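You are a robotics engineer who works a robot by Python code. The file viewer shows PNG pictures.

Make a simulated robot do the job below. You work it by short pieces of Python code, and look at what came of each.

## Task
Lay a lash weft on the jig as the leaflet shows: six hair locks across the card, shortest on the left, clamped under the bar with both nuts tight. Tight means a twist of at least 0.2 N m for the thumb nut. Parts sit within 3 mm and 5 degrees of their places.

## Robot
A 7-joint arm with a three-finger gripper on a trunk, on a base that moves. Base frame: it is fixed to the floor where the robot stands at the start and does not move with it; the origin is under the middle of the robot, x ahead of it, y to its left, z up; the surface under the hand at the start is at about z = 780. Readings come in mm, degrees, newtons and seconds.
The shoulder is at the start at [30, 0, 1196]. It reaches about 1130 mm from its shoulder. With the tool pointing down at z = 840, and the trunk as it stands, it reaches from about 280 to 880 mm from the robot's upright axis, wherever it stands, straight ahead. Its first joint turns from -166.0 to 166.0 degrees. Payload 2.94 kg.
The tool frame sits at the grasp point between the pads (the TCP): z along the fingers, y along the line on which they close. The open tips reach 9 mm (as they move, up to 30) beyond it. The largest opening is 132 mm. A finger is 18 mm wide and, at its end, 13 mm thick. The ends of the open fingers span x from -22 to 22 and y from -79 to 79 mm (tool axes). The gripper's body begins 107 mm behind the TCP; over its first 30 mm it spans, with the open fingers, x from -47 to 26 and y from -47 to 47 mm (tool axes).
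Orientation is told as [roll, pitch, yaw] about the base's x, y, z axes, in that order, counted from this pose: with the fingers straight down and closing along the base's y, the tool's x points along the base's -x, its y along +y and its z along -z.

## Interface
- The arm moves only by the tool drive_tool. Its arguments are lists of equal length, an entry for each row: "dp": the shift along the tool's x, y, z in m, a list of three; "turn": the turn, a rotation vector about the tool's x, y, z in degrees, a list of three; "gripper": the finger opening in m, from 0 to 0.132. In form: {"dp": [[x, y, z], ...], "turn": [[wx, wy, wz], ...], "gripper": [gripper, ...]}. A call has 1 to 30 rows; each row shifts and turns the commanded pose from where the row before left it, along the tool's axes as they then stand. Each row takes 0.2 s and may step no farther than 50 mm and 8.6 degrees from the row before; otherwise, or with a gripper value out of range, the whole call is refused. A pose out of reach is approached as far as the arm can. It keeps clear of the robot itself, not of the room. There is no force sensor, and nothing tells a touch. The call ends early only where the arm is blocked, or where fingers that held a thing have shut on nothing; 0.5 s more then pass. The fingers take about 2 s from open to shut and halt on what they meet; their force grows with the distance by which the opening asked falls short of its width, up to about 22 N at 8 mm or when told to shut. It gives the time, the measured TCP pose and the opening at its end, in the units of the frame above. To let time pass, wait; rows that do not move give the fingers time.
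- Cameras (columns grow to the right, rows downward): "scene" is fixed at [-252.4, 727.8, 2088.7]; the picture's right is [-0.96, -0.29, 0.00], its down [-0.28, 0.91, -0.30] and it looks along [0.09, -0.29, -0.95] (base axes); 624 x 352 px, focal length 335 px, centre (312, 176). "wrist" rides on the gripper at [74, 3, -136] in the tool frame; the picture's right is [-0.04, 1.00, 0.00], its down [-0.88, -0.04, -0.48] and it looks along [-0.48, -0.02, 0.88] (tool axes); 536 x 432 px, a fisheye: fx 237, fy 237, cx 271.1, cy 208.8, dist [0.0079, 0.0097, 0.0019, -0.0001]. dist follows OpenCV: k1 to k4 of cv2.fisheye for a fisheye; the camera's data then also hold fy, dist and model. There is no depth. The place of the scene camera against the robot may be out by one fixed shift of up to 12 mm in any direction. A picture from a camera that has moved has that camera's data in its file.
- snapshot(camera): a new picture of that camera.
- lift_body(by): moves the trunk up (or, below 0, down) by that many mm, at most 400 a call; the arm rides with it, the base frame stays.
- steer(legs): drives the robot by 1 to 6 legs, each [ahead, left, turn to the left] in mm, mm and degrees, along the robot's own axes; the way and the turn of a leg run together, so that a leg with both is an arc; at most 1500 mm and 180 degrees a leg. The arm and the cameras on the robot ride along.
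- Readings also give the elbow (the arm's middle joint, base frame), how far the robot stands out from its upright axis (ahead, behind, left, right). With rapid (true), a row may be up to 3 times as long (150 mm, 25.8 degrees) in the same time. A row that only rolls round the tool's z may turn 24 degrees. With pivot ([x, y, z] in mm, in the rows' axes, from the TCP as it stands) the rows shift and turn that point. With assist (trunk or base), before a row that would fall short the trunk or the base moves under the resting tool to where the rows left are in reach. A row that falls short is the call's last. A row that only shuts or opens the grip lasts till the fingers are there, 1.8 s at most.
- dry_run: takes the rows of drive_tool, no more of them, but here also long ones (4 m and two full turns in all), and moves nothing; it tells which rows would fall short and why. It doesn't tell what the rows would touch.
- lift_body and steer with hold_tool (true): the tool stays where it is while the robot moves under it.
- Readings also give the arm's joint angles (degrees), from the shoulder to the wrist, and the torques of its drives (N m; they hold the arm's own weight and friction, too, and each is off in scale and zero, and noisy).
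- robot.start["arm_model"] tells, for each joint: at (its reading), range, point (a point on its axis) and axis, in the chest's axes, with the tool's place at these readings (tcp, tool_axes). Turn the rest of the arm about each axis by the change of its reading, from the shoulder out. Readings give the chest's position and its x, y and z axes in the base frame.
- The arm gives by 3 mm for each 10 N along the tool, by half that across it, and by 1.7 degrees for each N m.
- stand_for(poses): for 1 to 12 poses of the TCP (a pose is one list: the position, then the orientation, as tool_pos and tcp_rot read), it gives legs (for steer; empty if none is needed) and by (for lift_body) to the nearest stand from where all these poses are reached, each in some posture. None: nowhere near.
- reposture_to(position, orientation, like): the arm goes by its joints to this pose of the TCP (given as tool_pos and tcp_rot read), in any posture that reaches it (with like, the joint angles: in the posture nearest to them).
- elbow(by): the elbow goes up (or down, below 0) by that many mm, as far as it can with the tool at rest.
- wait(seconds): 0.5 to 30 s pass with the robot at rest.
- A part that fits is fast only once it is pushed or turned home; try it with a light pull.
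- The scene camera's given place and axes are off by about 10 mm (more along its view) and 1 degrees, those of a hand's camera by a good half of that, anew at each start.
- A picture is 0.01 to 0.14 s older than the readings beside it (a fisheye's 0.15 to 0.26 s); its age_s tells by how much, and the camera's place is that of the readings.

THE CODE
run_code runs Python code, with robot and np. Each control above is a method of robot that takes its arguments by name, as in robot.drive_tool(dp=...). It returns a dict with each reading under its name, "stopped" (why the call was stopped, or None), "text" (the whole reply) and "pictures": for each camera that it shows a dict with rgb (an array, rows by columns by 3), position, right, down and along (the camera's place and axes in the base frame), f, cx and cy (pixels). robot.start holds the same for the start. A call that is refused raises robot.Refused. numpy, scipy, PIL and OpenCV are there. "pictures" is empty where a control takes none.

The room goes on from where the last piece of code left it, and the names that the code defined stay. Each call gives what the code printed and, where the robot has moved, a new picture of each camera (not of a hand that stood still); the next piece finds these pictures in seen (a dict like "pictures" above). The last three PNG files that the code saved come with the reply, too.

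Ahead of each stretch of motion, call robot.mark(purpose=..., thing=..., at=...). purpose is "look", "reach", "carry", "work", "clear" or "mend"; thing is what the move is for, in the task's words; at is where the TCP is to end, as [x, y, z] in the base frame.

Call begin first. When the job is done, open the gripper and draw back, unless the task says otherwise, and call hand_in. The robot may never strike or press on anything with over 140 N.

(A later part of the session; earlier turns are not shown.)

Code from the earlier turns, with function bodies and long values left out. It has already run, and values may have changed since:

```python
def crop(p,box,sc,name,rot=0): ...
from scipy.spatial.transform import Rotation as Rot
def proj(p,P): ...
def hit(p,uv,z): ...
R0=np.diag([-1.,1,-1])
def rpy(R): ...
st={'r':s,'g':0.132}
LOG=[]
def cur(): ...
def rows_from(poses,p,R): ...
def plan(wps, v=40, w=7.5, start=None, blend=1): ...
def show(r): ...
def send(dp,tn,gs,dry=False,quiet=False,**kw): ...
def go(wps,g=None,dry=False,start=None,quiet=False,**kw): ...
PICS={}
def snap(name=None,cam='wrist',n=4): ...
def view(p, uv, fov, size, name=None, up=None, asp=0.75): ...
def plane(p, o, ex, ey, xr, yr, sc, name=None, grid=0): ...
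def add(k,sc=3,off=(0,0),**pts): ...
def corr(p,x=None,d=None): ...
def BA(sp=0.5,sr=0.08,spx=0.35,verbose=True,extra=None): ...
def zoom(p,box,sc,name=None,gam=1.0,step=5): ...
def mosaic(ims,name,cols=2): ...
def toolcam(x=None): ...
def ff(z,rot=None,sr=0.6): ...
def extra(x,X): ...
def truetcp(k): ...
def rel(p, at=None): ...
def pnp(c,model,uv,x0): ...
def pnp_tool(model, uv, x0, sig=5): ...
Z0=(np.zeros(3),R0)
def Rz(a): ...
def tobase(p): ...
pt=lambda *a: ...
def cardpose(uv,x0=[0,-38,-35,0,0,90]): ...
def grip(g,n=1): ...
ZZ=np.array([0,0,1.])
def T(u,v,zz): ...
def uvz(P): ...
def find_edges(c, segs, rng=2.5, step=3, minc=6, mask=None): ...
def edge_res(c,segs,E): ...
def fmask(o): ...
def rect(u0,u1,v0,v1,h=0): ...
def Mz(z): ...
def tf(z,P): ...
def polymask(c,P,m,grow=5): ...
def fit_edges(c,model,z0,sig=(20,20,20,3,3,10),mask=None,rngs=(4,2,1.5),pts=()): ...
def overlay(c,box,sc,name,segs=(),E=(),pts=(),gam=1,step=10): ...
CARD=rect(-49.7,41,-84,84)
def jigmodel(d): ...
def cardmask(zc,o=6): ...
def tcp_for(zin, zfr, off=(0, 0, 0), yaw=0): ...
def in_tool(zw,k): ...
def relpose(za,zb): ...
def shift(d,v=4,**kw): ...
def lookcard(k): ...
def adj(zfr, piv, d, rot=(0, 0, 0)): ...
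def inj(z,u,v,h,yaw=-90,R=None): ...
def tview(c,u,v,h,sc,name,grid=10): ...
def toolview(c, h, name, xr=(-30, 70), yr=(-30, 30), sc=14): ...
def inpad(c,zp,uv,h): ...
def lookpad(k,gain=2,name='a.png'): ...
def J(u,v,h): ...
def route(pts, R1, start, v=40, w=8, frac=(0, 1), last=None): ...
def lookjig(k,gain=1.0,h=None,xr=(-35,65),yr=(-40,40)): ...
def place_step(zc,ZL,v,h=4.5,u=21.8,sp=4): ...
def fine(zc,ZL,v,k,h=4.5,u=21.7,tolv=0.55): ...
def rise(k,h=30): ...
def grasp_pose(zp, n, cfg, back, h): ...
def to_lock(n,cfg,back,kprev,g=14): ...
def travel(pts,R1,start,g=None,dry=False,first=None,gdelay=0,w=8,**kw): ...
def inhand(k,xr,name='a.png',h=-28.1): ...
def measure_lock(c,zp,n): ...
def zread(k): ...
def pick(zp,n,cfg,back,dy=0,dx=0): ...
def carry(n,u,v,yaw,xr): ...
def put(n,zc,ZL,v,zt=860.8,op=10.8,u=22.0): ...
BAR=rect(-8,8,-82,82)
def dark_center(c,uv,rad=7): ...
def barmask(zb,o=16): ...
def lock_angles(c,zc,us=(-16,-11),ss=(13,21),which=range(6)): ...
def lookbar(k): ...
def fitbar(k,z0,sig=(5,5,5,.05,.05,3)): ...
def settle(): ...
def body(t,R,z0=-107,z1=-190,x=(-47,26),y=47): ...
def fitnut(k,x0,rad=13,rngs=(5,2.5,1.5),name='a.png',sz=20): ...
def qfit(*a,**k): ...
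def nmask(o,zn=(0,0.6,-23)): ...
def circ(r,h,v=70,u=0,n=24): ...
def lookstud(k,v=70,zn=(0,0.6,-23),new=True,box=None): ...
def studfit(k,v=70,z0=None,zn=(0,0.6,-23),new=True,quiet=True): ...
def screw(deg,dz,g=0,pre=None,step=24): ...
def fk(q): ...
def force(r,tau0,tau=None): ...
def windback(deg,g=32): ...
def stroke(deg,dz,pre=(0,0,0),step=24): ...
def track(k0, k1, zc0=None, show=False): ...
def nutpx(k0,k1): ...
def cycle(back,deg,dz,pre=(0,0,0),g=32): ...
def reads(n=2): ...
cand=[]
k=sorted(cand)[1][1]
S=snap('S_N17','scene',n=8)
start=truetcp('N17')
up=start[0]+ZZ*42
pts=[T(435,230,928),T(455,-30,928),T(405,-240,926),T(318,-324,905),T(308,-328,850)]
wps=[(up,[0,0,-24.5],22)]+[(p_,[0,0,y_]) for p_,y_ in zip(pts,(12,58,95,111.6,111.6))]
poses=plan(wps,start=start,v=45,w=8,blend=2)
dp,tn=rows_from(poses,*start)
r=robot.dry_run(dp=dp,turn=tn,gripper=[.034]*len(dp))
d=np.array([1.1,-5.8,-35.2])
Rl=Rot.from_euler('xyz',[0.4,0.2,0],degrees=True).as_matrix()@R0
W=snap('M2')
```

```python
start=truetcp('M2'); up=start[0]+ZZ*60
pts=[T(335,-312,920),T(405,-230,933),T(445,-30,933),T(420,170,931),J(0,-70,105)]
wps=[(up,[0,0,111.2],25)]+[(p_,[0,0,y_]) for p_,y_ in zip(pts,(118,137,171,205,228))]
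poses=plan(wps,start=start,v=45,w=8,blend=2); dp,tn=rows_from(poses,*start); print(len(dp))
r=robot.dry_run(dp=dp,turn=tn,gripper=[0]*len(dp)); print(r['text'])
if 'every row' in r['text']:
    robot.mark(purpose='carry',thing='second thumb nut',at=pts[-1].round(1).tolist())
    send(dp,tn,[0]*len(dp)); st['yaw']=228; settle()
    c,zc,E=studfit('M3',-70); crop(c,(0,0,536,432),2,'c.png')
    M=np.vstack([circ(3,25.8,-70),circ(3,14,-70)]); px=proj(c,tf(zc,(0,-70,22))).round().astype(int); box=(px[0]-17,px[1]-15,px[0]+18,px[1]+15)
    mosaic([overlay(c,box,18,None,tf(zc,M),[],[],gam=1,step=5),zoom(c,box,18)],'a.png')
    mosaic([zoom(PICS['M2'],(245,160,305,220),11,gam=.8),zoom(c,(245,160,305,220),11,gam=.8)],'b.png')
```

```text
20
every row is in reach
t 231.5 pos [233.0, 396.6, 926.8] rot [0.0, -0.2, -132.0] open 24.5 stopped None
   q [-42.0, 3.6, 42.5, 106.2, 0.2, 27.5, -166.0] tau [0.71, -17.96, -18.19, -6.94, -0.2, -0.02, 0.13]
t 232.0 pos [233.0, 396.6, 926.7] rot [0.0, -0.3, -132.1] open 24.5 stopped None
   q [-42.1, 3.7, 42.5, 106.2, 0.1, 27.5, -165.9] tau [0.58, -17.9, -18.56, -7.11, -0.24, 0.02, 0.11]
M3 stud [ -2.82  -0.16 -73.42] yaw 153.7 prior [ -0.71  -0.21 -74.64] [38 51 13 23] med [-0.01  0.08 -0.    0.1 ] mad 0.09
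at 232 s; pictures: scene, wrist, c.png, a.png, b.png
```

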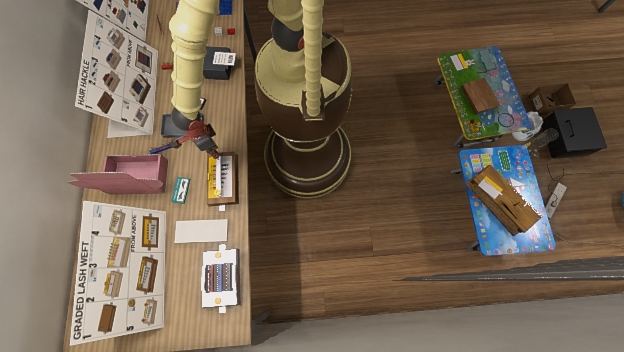

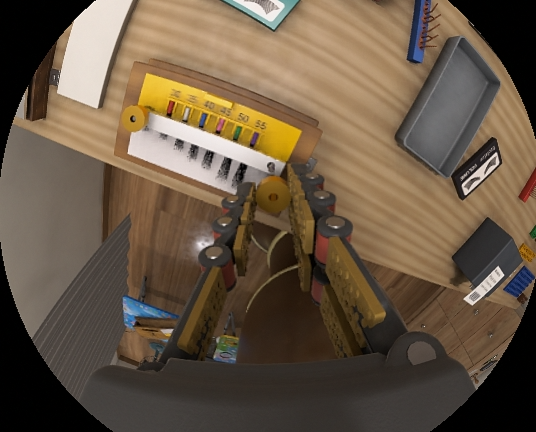

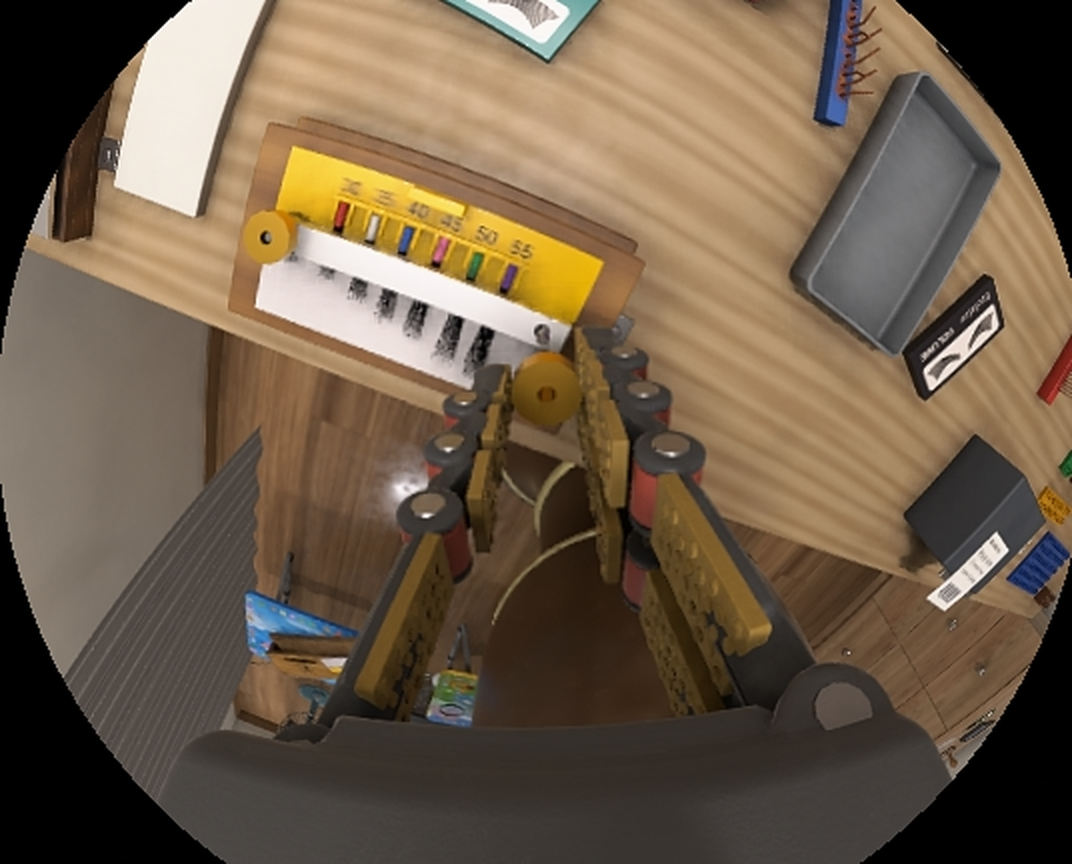

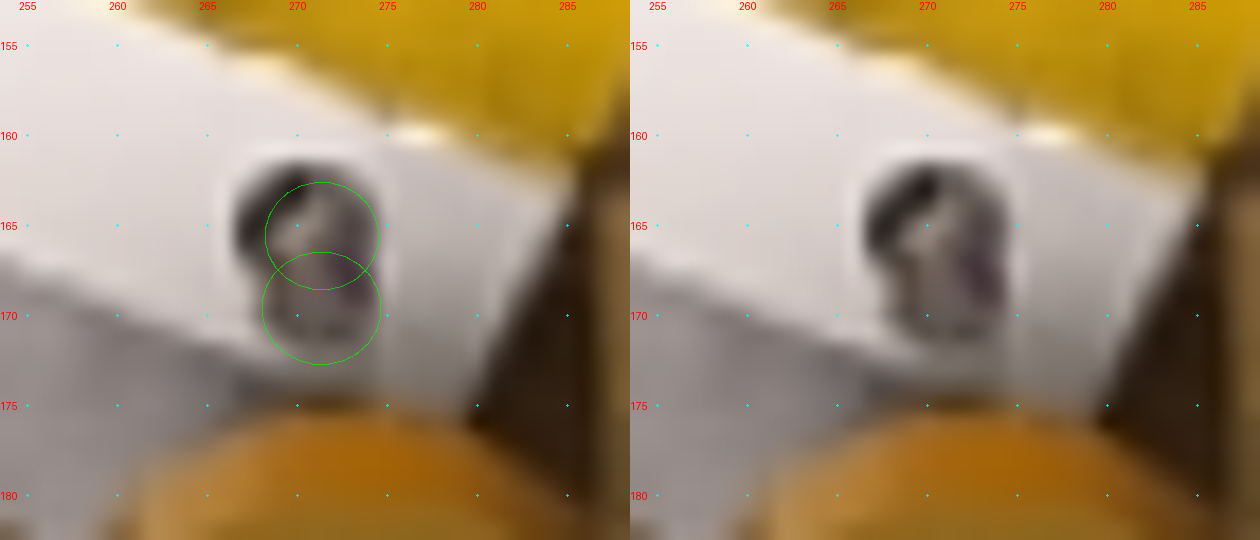

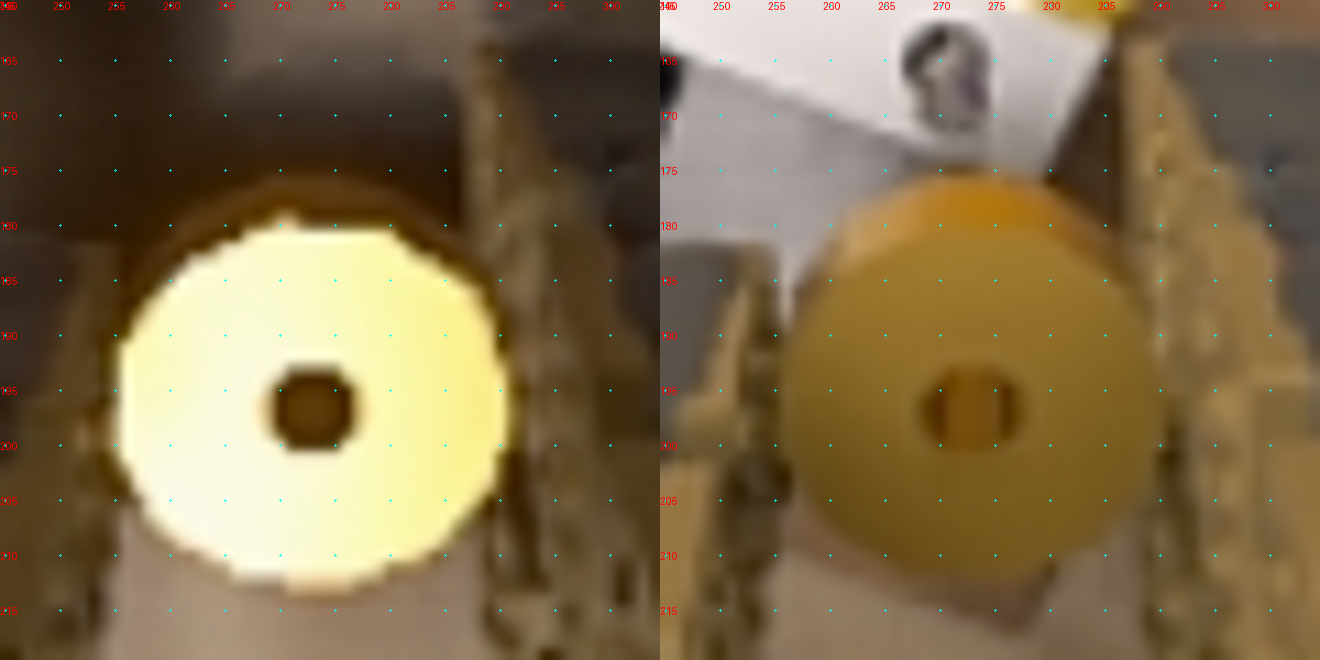

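```python
M=np.vstack([circ(13,14+12.5),circ(13,14+4),circ(3,25.8)]+[np.array(BAR)+[0,0,14]])
mosaic([overlay(c,(112,98,162,140),13,None,tf(zc,M),[],[],gam=1,step=5),zoom(c,(112,98,162,140),13)],'a.png')
d=np.array([-3.1,-1.05,-35.0])
robot.mark(purpose='carry',thing='second thumb nut',at=tobase(d))
shift(d,v=12); settle()
c,zc,E=studfit('M4',-70)
overlay(c,(90,50,350,250),5,'c.png',np.vstack([tf(zc,CARD),tf(zc,circ(3,25.8)),tf(zc,circ(3,25.8,-70))]),E,[],gam=1,step=20);
tauR=(np.array(LOG[-1]['joint torques'])+st['r']['joint torques'])/2; print(hit(c,(272.9,196.6),-23.8))
```

```text
t 233.3 pos [232.6, 399.0, 890.7] rot [0.0, -0.3, -132.1] open 24.5 stopped None
   q [-42.2, 7.3, 44.6, 104.3, 0.1, 23.7, -165.8] tau [-0.16, -18.7, -18.7, -6.8, -0.28, -0.06, 0.16]
t 233.8 pos [232.7, 399.3, 890.6] rot [0.0, -0.3, -132.1] open 24.5 stopped None
   q [-42.2, 7.3, 44.6, 104.2, 0.1, 23.8, -165.8] tau [0.43, -18.95, -18.46, -6.19, -0.22, 0.03, 0.11]
M4 stud [ -0.34   1.54 -38.16] yaw 153.8 prior [  0.73   1.56 -39.34] [39 48 10 24] med [-0.02  0.   -0.04  0.07] mad 0.1
[  0.68   0.82 -23.8 ]
at 234 s; pictures: scene, wrist, a.png, c.png
```

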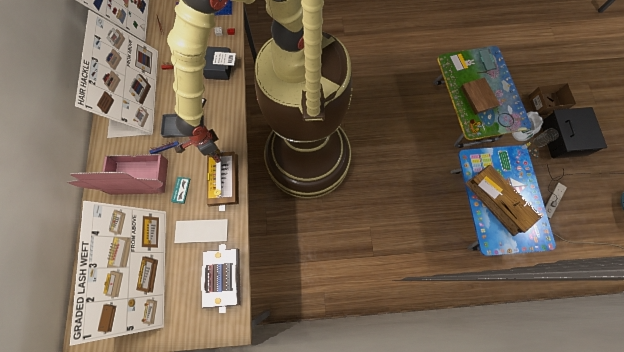

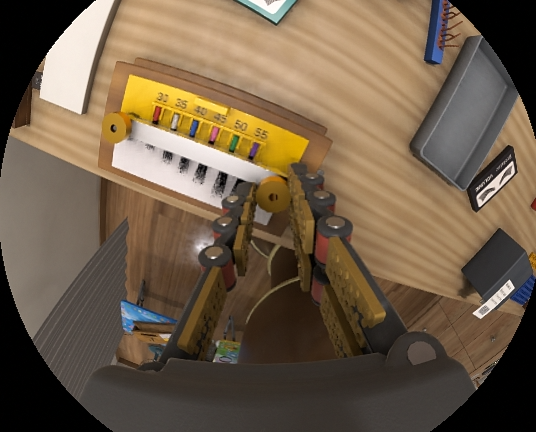

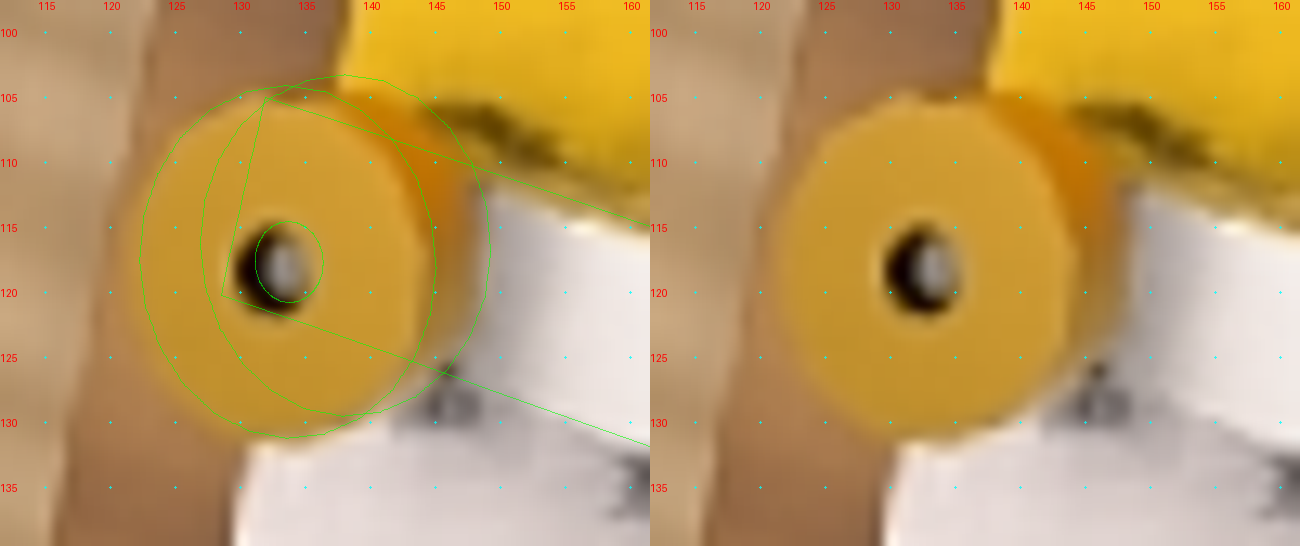

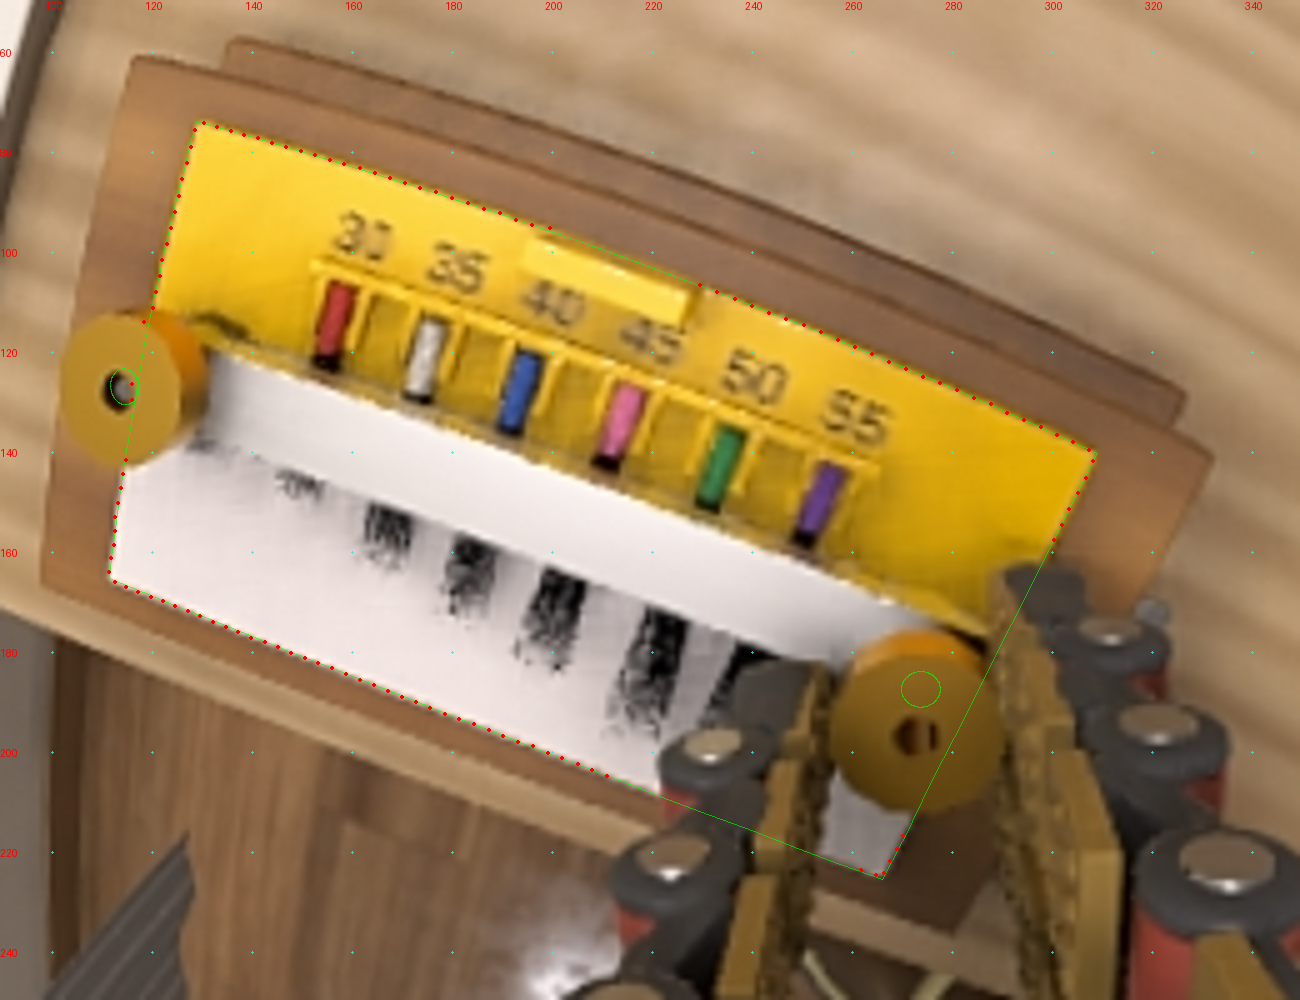

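```python
d=np.array([-0.75,0.5,-4.6])
robot.mark(purpose='carry',thing='second thumb nut',at=tobase(d))
go([((-0.75,0.5,-1.2),R0,2),(d,R0,2)],start=Z0); settle()
c,zc,E=studfit('M5',-70); track('M4','M5'); tauR=np.array([0.22,-18.85,-18.55,-6.5,-0.25,0.02,0.11])
print(force(LOG[-1],tauR),force(st['r'],tauR))
mosaic([zoom(PICS['M4'],(245,160,305,220),11,gam=.8),zoom(c,(245,160,305,220),11,gam=.8)],'a.png');
```

```text
t 234.8 pos [233.2, 399.5, 887.3] rot [0.0, -0.3, -132.1] open 24.5 stopped None
   q [-42.1, 7.8, 44.8, 103.9, 0.1, 23.4, -165.9] tau [0.73, -18.54, -18.46, -6.45, -0.23, 0.02, 0.11]
t 235.3 pos [233.2, 399.5, 887.2] rot [0.0, -0.3, -132.1] open 24.5 stopped None
   q [-42.1, 7.9, 44.7, 103.9, 0.2, 23.5, -166.0] tau [0.64, -18.46, -18.37, -6.75, -0.29, -0.12, 0.11]
M5 stud [  0.69   1.17 -34.49] yaw 153.8 prior [  2.58   1.71 -36.38] [39 48 11 23] med [-0.02 -0.02  0.    0.09] mad 0.09
M4 M5 scene moved by [ 0.94 -0.56  3.95  0.05 -0.04  0.02] n 215 mad 0.149
(array([-0.56,  0.25,  0.42]), array([ 0.24,  0.14, -0.06, -0.01,  0.09,  0.01,  0.  ])) (array([-0.88, -0.17,  1.16]), array([ 0.11,  0.07,  0.02, -0.11,  0.04,  0.03, -0.  ]))
at 235 s; pictures: scene, wrist, a.png
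```

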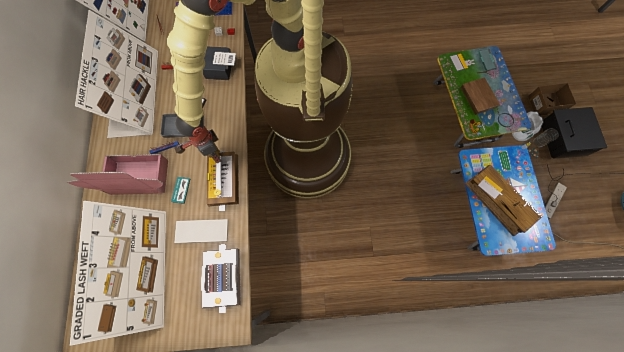

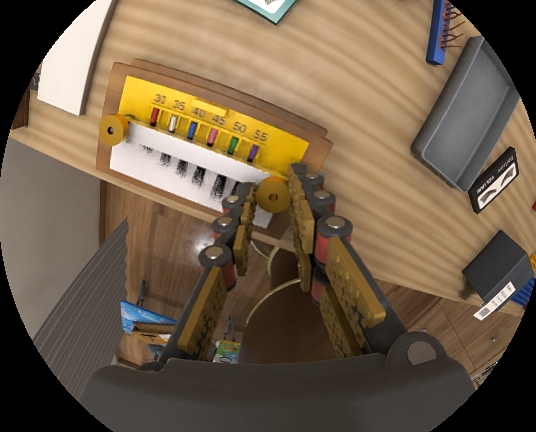

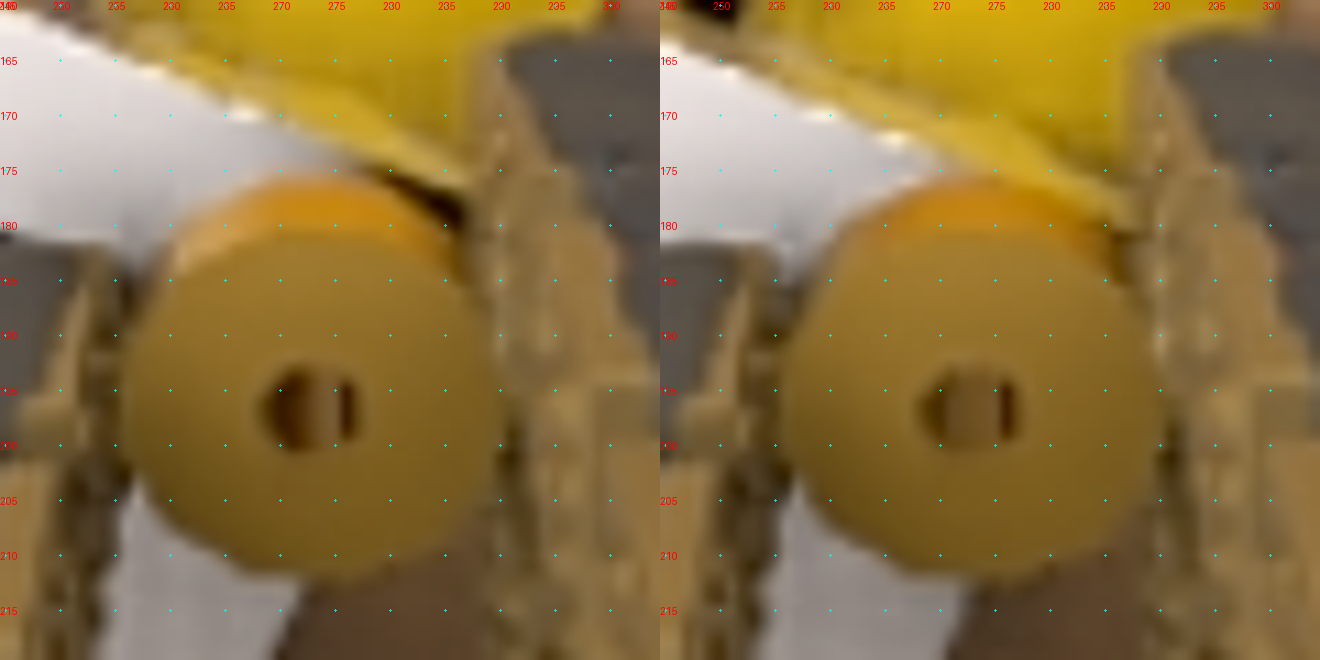

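```python
robot.mark(purpose='work',thing='second thumb nut',at=tobase((0,0,-5.8)))
n=14; dp=[[0,0,.002],[0,0,.0018]]+[[0,0,.002/n]]*n; tn=[[0,0,0]]*2+[[0,0,333/n]]*n; st['yaw']-=333
send(dp,tn,[0]*len(dp),rapid=True); settle()
c,zc,E=studfit('M6',-70)
print(force(LOG[-1],tauR),force(st['r'],tauR))
mosaic([zoom(PICS['M5'],(245,160,305,220),11,gam=.8),zoom(c,(245,160,305,220),11,gam=.8)],'a.png');
```

```text
t 238.9 pos [232.7, 400.0, 882.0] rot [-0.1, -0.5, -105.1] open 24.5 stopped None
   q [-42.2, 8.6, 44.9, 103.6, 0.1, 23.2, 167.3] tau [0.07, -19.52, -20.27, -8.41, -0.29, -0.81, 0.16]
t 239.4 pos [232.8, 400.0, 882.0] rot [-0.2, -0.5, -105.1] open 24.5 stopped None
   q [-42.1, 8.6, 44.9, 103.6, 0.2, 23.2, 167.2] tau [-0.04, -20.22, -20.26, -7.97, -0.23, -0.73, 0.11]
M6 stud [  0.58   1.43 -28.8 ] yaw 126.7 prior [  1.83   1.36 -29.97] [45 55  0 23] med [ 0.    0.01 -0.01] mad 0.1
(array([-1.29, -2.58,  0.05]), array([-0.12,  0.28, -0.13, -0.02, -0.05,  0.02,  0.05])) (array([-0.72, -2.26, -0.92]), array([-0.08, -0.18, -0.04,  0.25, -0.03, -0.06, -0.  ]))
at 239 s; pictures: scene, wrist, a.png
```

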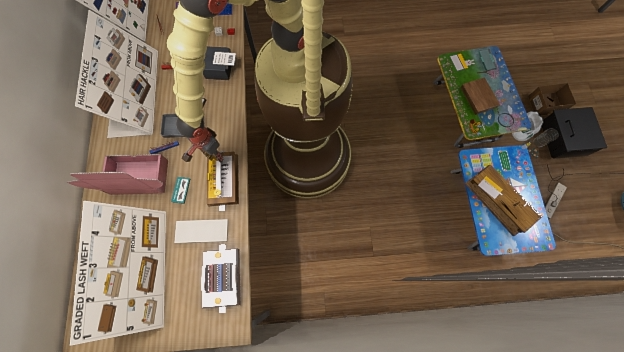

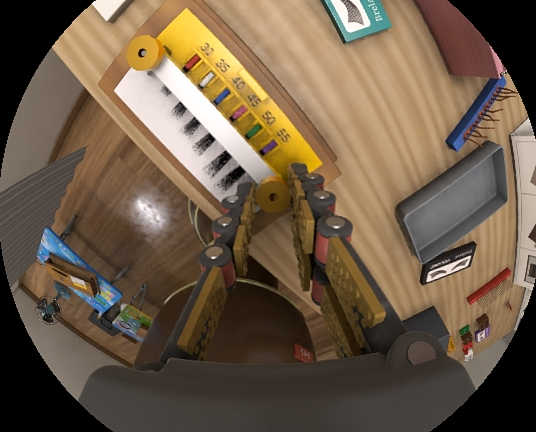

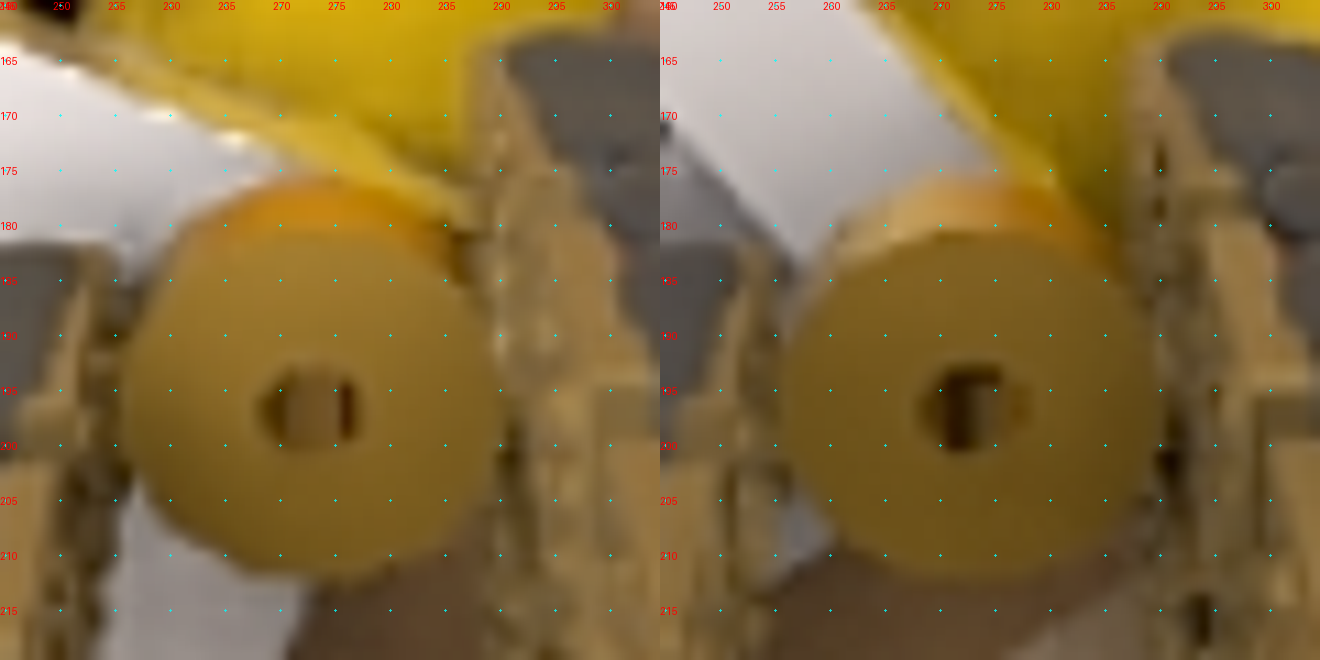

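```python
robot.mark(purpose='work',thing='second thumb nut',at=tobase((0,0,-2.4)))
cycle(333,333,1.5,pre=(0.35,0.1,-0.9)); settle()
c,zc,E=studfit('M7',-70); print(force(LOG[-1],tauR),force(st['r'],tauR))
track('M6','M7')
mosaic([zoom(PICS['M6'],(245,160,305,220),11,gam=.8),zoom(c,(245,160,305,220),11,gam=.8)],'b.png');
```

```text
t 246.9 pos [231.6, 396.9, 879.7] rot [0.0, -0.2, -104.9] open 24.5 stopped None
   q [-42.2, 9.3, 44.1, 104.2, -0.1, 22.5, 167.3] tau [0.02, -18.86, -19.64, -8.31, 0.04, -1.09, 0.1]
t 247.4 pos [231.6, 396.9, 879.7] rot [0.0, -0.2, -104.9] open 24.5 stopped None
   q [-42.2, 9.3, 44.1, 104.2, 0.0, 22.5, 167.2] tau [0.12, -19.7, -19.77, -8.28, -0.22, -1.21, 0.14]
M7 stud [ -0.2    1.61 -26.8 ] yaw 126.5 prior [  0.63   0.88 -28.64] [45 55  0 23] med [-0.01  0.    0.07] mad 0.1
(array([-0.57, -3.86,  2.68]), array([ 0.36,  0.08, -0.09,  0.11,  0.14, -0.02, -0.01])) (array([-1.56, -3.49,  2.14]), array([ 0.01, -0.48,  0.07,  0.33,  0.  , -0.1 ,  0.03]))
M6 M7 scene moved by [-0.76  0.19  1.84 -0.12 -0.1  -0.18] n 231 mad 0.096
at 247 s; pictures: scene, wrist, b.png
```

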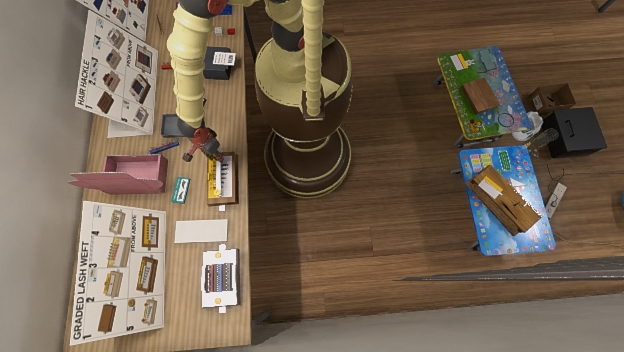

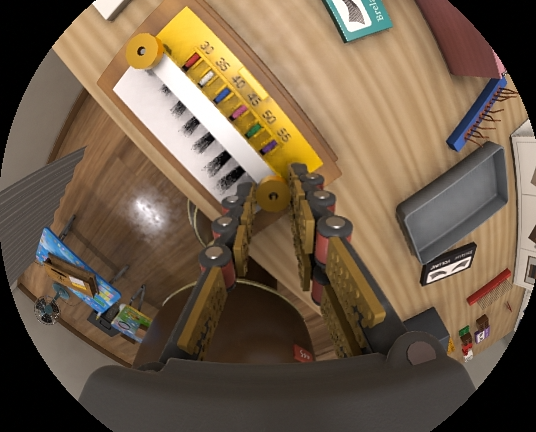

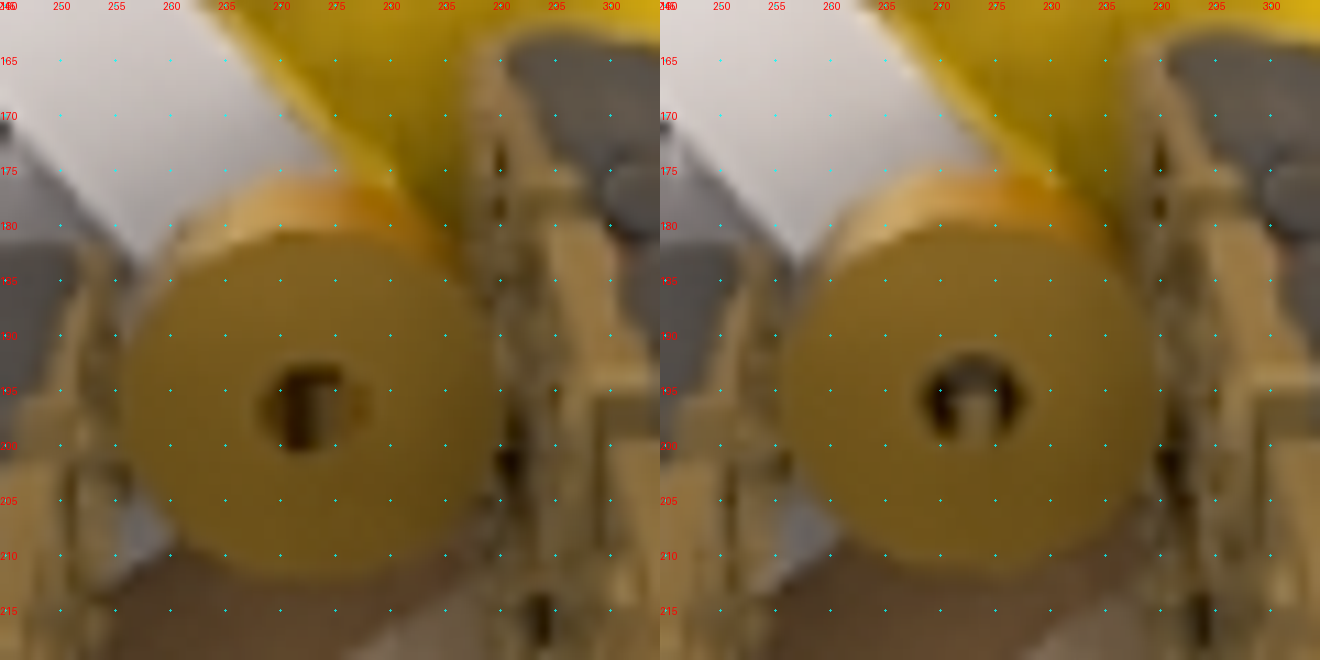

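```python
robot.mark(purpose='work',thing='second thumb nut',at=tobase((0,0,-1.2)))
cycle(333,333,1.2,pre=(-0.4,0,0)); settle()
c,zc,E=studfit('M8',-70); print(force(LOG[-1],tauR),force(st['r'],tauR))
track('M7','M8')
mosaic([zoom(PICS['M7'],(245,160,305,220),11,gam=.8),zoom(c,(245,160,305,220),11,gam=.8)],'b.png');
```

```text
t 254.7 pos [232.4, 399.2, 877.8] rot [-0.3, -0.4, -105.1] open 24.0 stopped None
   q [-41.9, 9.5, 44.2, 104.0, 0.8, 22.3, 166.4] tau [0.71, -20.09, -19.13, -7.0, -0.46, -0.49, 0.09]
t 255.2 pos [232.4, 399.2, 877.8] rot [-0.3, -0.4, -105.0] open 24.0 stopped None
   q [-41.9, 9.5, 44.2, 104.0, 0.7, 22.3, 166.5] tau [0.48, -20.2, -19.44, -7.18, -0.54, -0.62, 0.12]
M8 stud [  1.01   0.89 -24.86] yaw 126.7 prior [  1.81  -0.31 -27.24] [44 54  0 22] med [ 0.    0.09 -0.02] mad 0.1
(array([-1.87, -0.45, -0.11]), array([-0.14, -0.75,  0.19,  0.37, -0.05, -0.13, -0.02])) (array([-2.01, -0.82, -0.17]), array([-0.35, -0.7 ,  0.12,  0.46, -0.14, -0.14,  0.01]))
M7 M8 scene moved by [ 1.28 -0.7   2.33  0.17 -0.07  0.15] n 216 mad 0.141
at 255 s; pictures: scene, wrist, b.png
```

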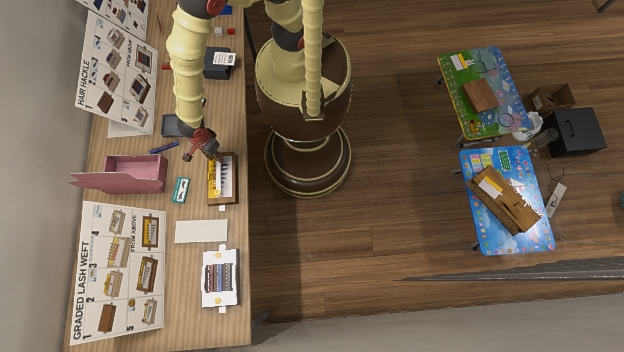

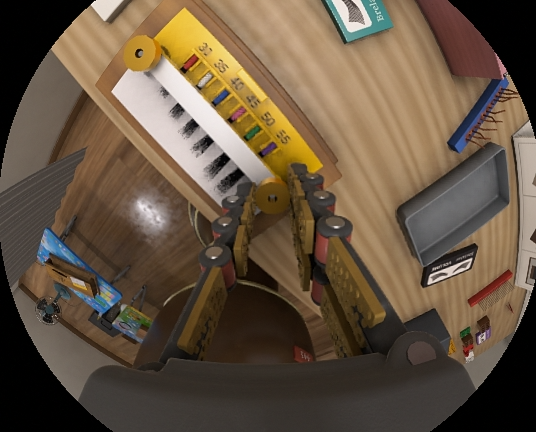

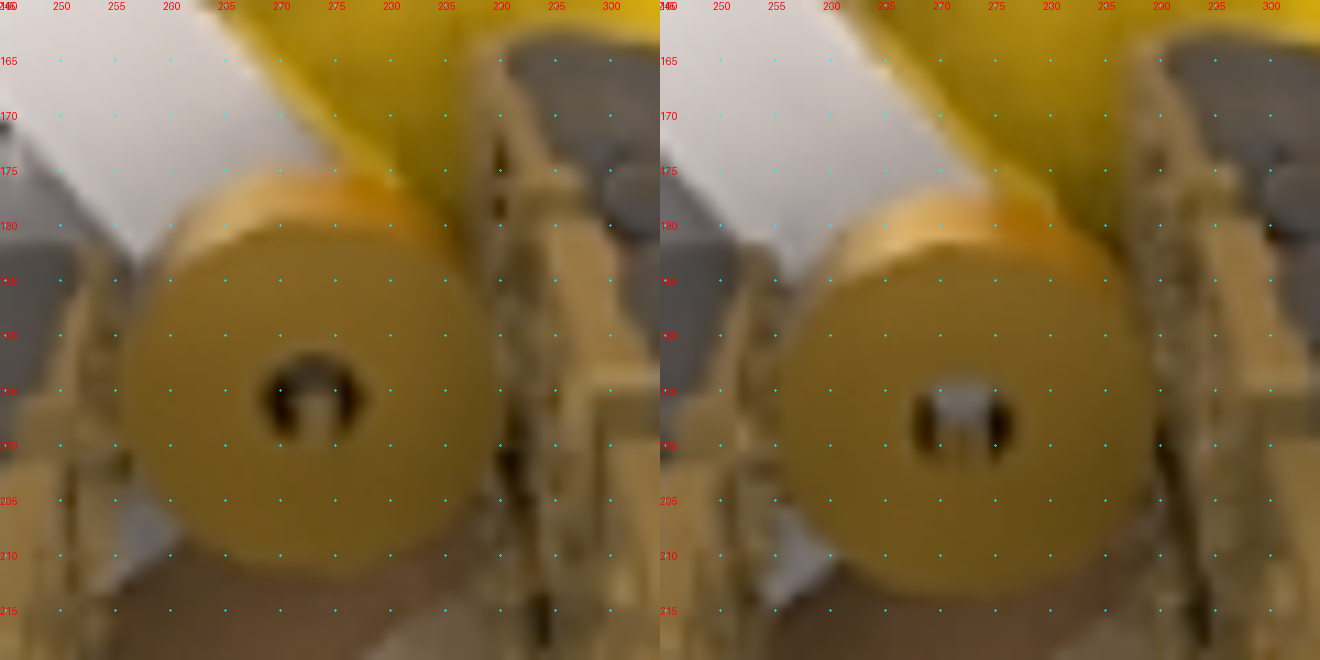

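```python
robot.mark(purpose='work',thing='second thumb nut',at=tobase((0,0,-0.9)))
cycle(333,333,0.9,pre=(0.2,0,0)); settle()
c,zc,E=studfit('M9',-70); print(force(LOG[-1],tauR),force(st['r'],tauR))
track('M8','M9')
mosaic([zoom(PICS[k],(258,184,288,210),16,gam=.8) for k in('M8','M9','N12','N15')],'b.png');
```

```text
t 262.5 pos [232.8, 399.4, 876.2] rot [0.0, -0.4, -105.2] open 24.8 stopped None
   q [-42.2, 9.9, 43.8, 104.3, -0.2, 22.1, 167.8] tau [0.02, -19.01, -18.84, -7.83, -0.1, -0.89, 0.13]
t 263.0 pos [232.8, 399.4, 876.2] rot [0.0, -0.4, -105.2] open 24.8 stopped None
   q [-42.3, 9.9, 43.8, 104.3, -0.2, 22.1, 167.9] tau [0.03, -19.28, -18.93, -7.38, -0.45, -0.97, 0.19]
M9 stud [  0.3    1.55 -24.2 ] yaw 126.9 prior [  1.07   1.55 -26.89] [44 55  1 21] med [-0.    0.09 -0.51 -0.01] mad 0.1
(array([-0.65, -2.97,  2.96]), array([ 0.15, -0.44,  0.19,  0.05,  0.06, -0.04,  0.02])) (array([-1.71, -2.33,  2.84]), array([-0.38, -0.68,  0.1 ,  0.47, -0.15, -0.14,  0.08]))
M8 M9 scene moved by [-0.67  0.68  0.41 -0.31  0.16  0.22] n 229 mad 0.121
at 263 s; pictures: scene, wrist, b.png
```

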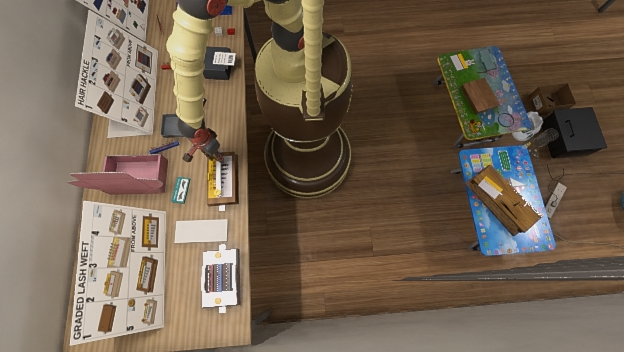

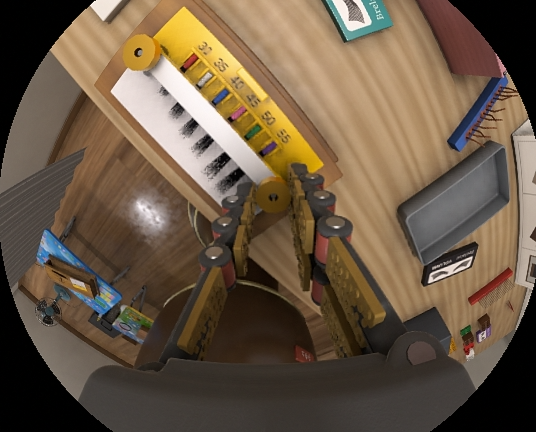

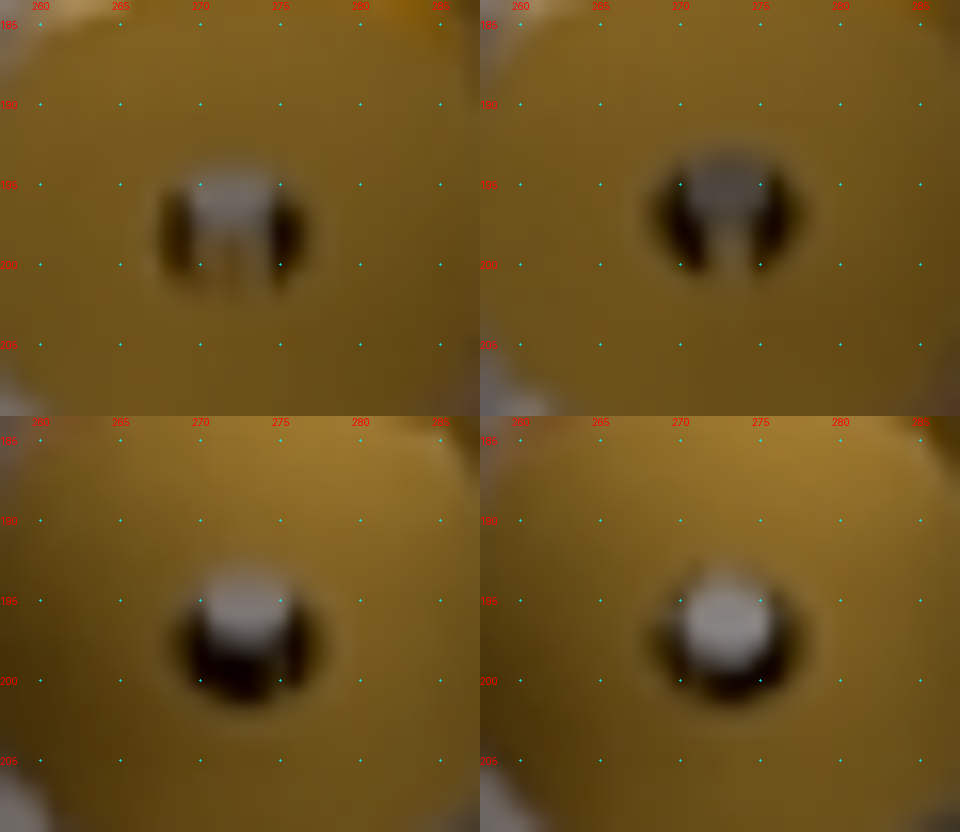

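```python
tau0=tauR
robot.mark(purpose='work',thing='second thumb nut',at=tobase((0,0,-0.5)))
r=cycle(333,105,0.15); o0=r['opening']; done=105
while done<310 and r['joint torques'][6]<0.27 and abs(r['opening']-o0)<0.2:
    r=screw(105,0.2); done+=105
reads(1)
c,zc,E=studfit('M10',-70); print(done)
mosaic([zoom(PICS[k],(258,184,288,210),16,gam=.8) for k in('M9','M10','N17','N15')],'b.png');
```

```text
t 268.6 pos [234.0, 398.4, 876.5] rot [0.3, 0.0, 123.2] open 24.8 stopped None
   q [-42.0, 9.4, 44.3, 104.0, 0.2, 22.2, -61.4] tau [-0.35, -19.58, -20.12, -8.28, -0.12, -0.63, 0.01]
t 270.2 pos [233.4, 398.0, 875.3] rot [-0.4, 0.2, 18.2] open 24.0 stopped None
   q [-42.2, 9.5, 44.2, 104.1, -0.4, 22.4, 44.5] tau [-1.14, -20.92, -21.63, -9.22, 0.22, -1.11, 0.13]
t 270.7 yaw 18.2 lag 0.2 open 24.0 tau7 [0.13 0.19] mean 0.05 F [ 1.62 -4.9  -2.29]
M10 stud [ -0.05  -0.15 -24.6 ] yaw 3.4 prior [ -1.23   0.26 -23.8 ] [56 29 18 22] med [ 0.01 -0.01  0.02 -0.07] mad 0.1
210
at 271 s; pictures: scene, wrist, b.png
```

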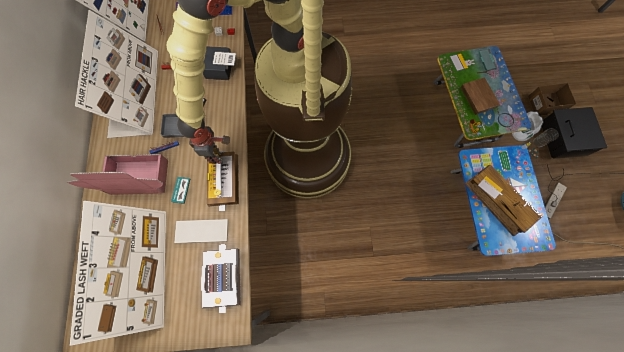

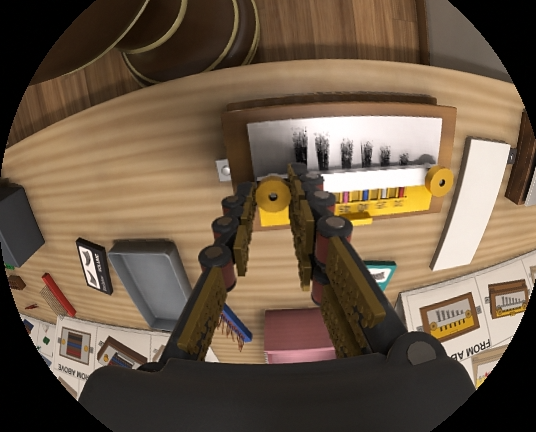

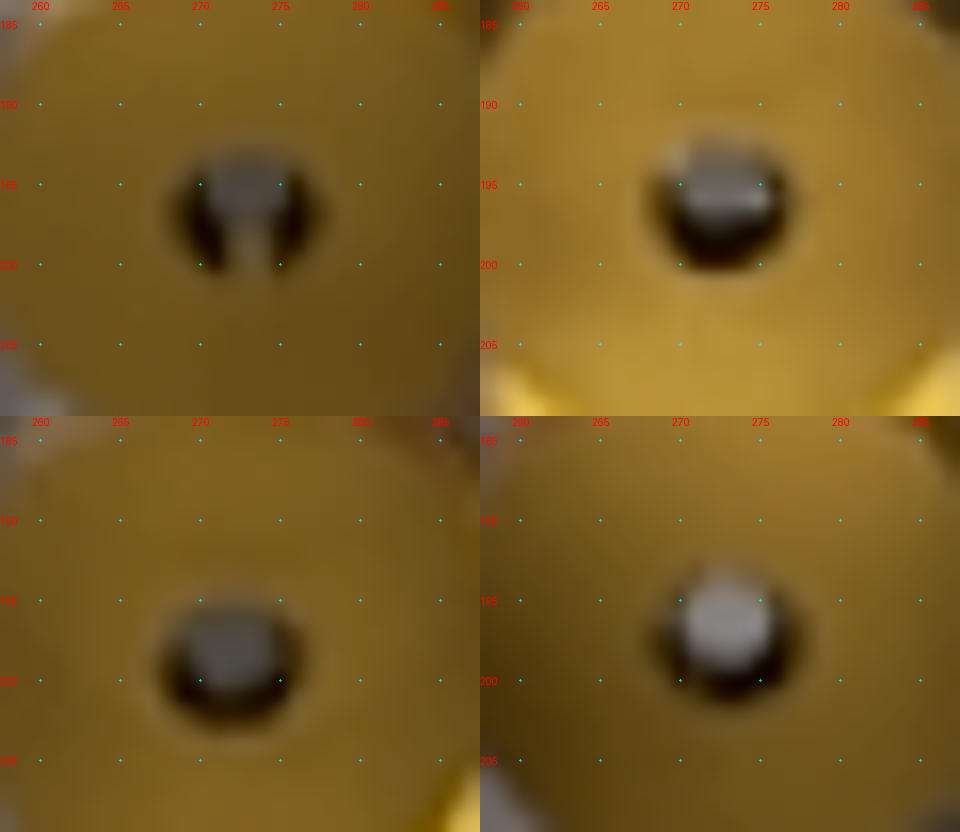

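```python
robot.mark(purpose='work',thing='second thumb nut',at=tobase((0,0,0)))
for i in range(8):
    st['yaw']-=4.5; r=send([[0,0,0]],[[0,0,4.5]],[0],quiet=True)
    t7=reads(2 if r['joint torques'][6]>0.33 else 0)
    if t7>0.28: break
c,zc,E=studfit('M11',-70); crop(c,(180,70,480,270),4,'c.png')
```

```text
t 271.2 yaw 13.8 lag 0.3 open 24.0 tau7 [0.14] mean 0.03 F [ 0.96 -5.22 -0.37]
t 271.7 yaw 9.4 lag 0.4 open 24.4 tau7 [0.27] mean 0.16 F [ 0.51 -4.79 -2.5 ]
t 272.1 yaw 4.9 lag 0.4 open 24.4 tau7 [0.17] mean 0.06 F [ 0.75 -5.32  0.12]
t 272.9 yaw 0.0 lag 0.0 open 24.4 tau7 [-0.27] mean -0.38 F [ 1.25 -5.95  0.39]
t 273.3 yaw -4.0 lag 0.5 open 24.4 tau7 [0.12] mean 0.01 F [ 0.79 -5.73  0.59]
t 273.9 yaw -8.9 lag 0.1 open 24.4 tau7 [-0.11] mean -0.22 F [ 1.81 -5.61 -2.04]
t 274.5 yaw -13.6 lag -0.1 open 24.4 tau7 [0.06] mean -0.05 F [ 0.9  -5.58  0.05]
t 276.0 yaw -17.7 lag 0.3 open 24.4 tau7 [0.38 0.18 0.13] mean 0.12 F [ 0.9  -5.21 -2.51]
M11 stud [  0.13   0.22 -23.89] yaw 39.2 prior [ -0.39  -0.66 -24.49] [55 39 12 23] med [-0.01 -0.   -0.01 -0.01] mad 0.1
at 276 s; pictures: scene, wrist, c.png
```

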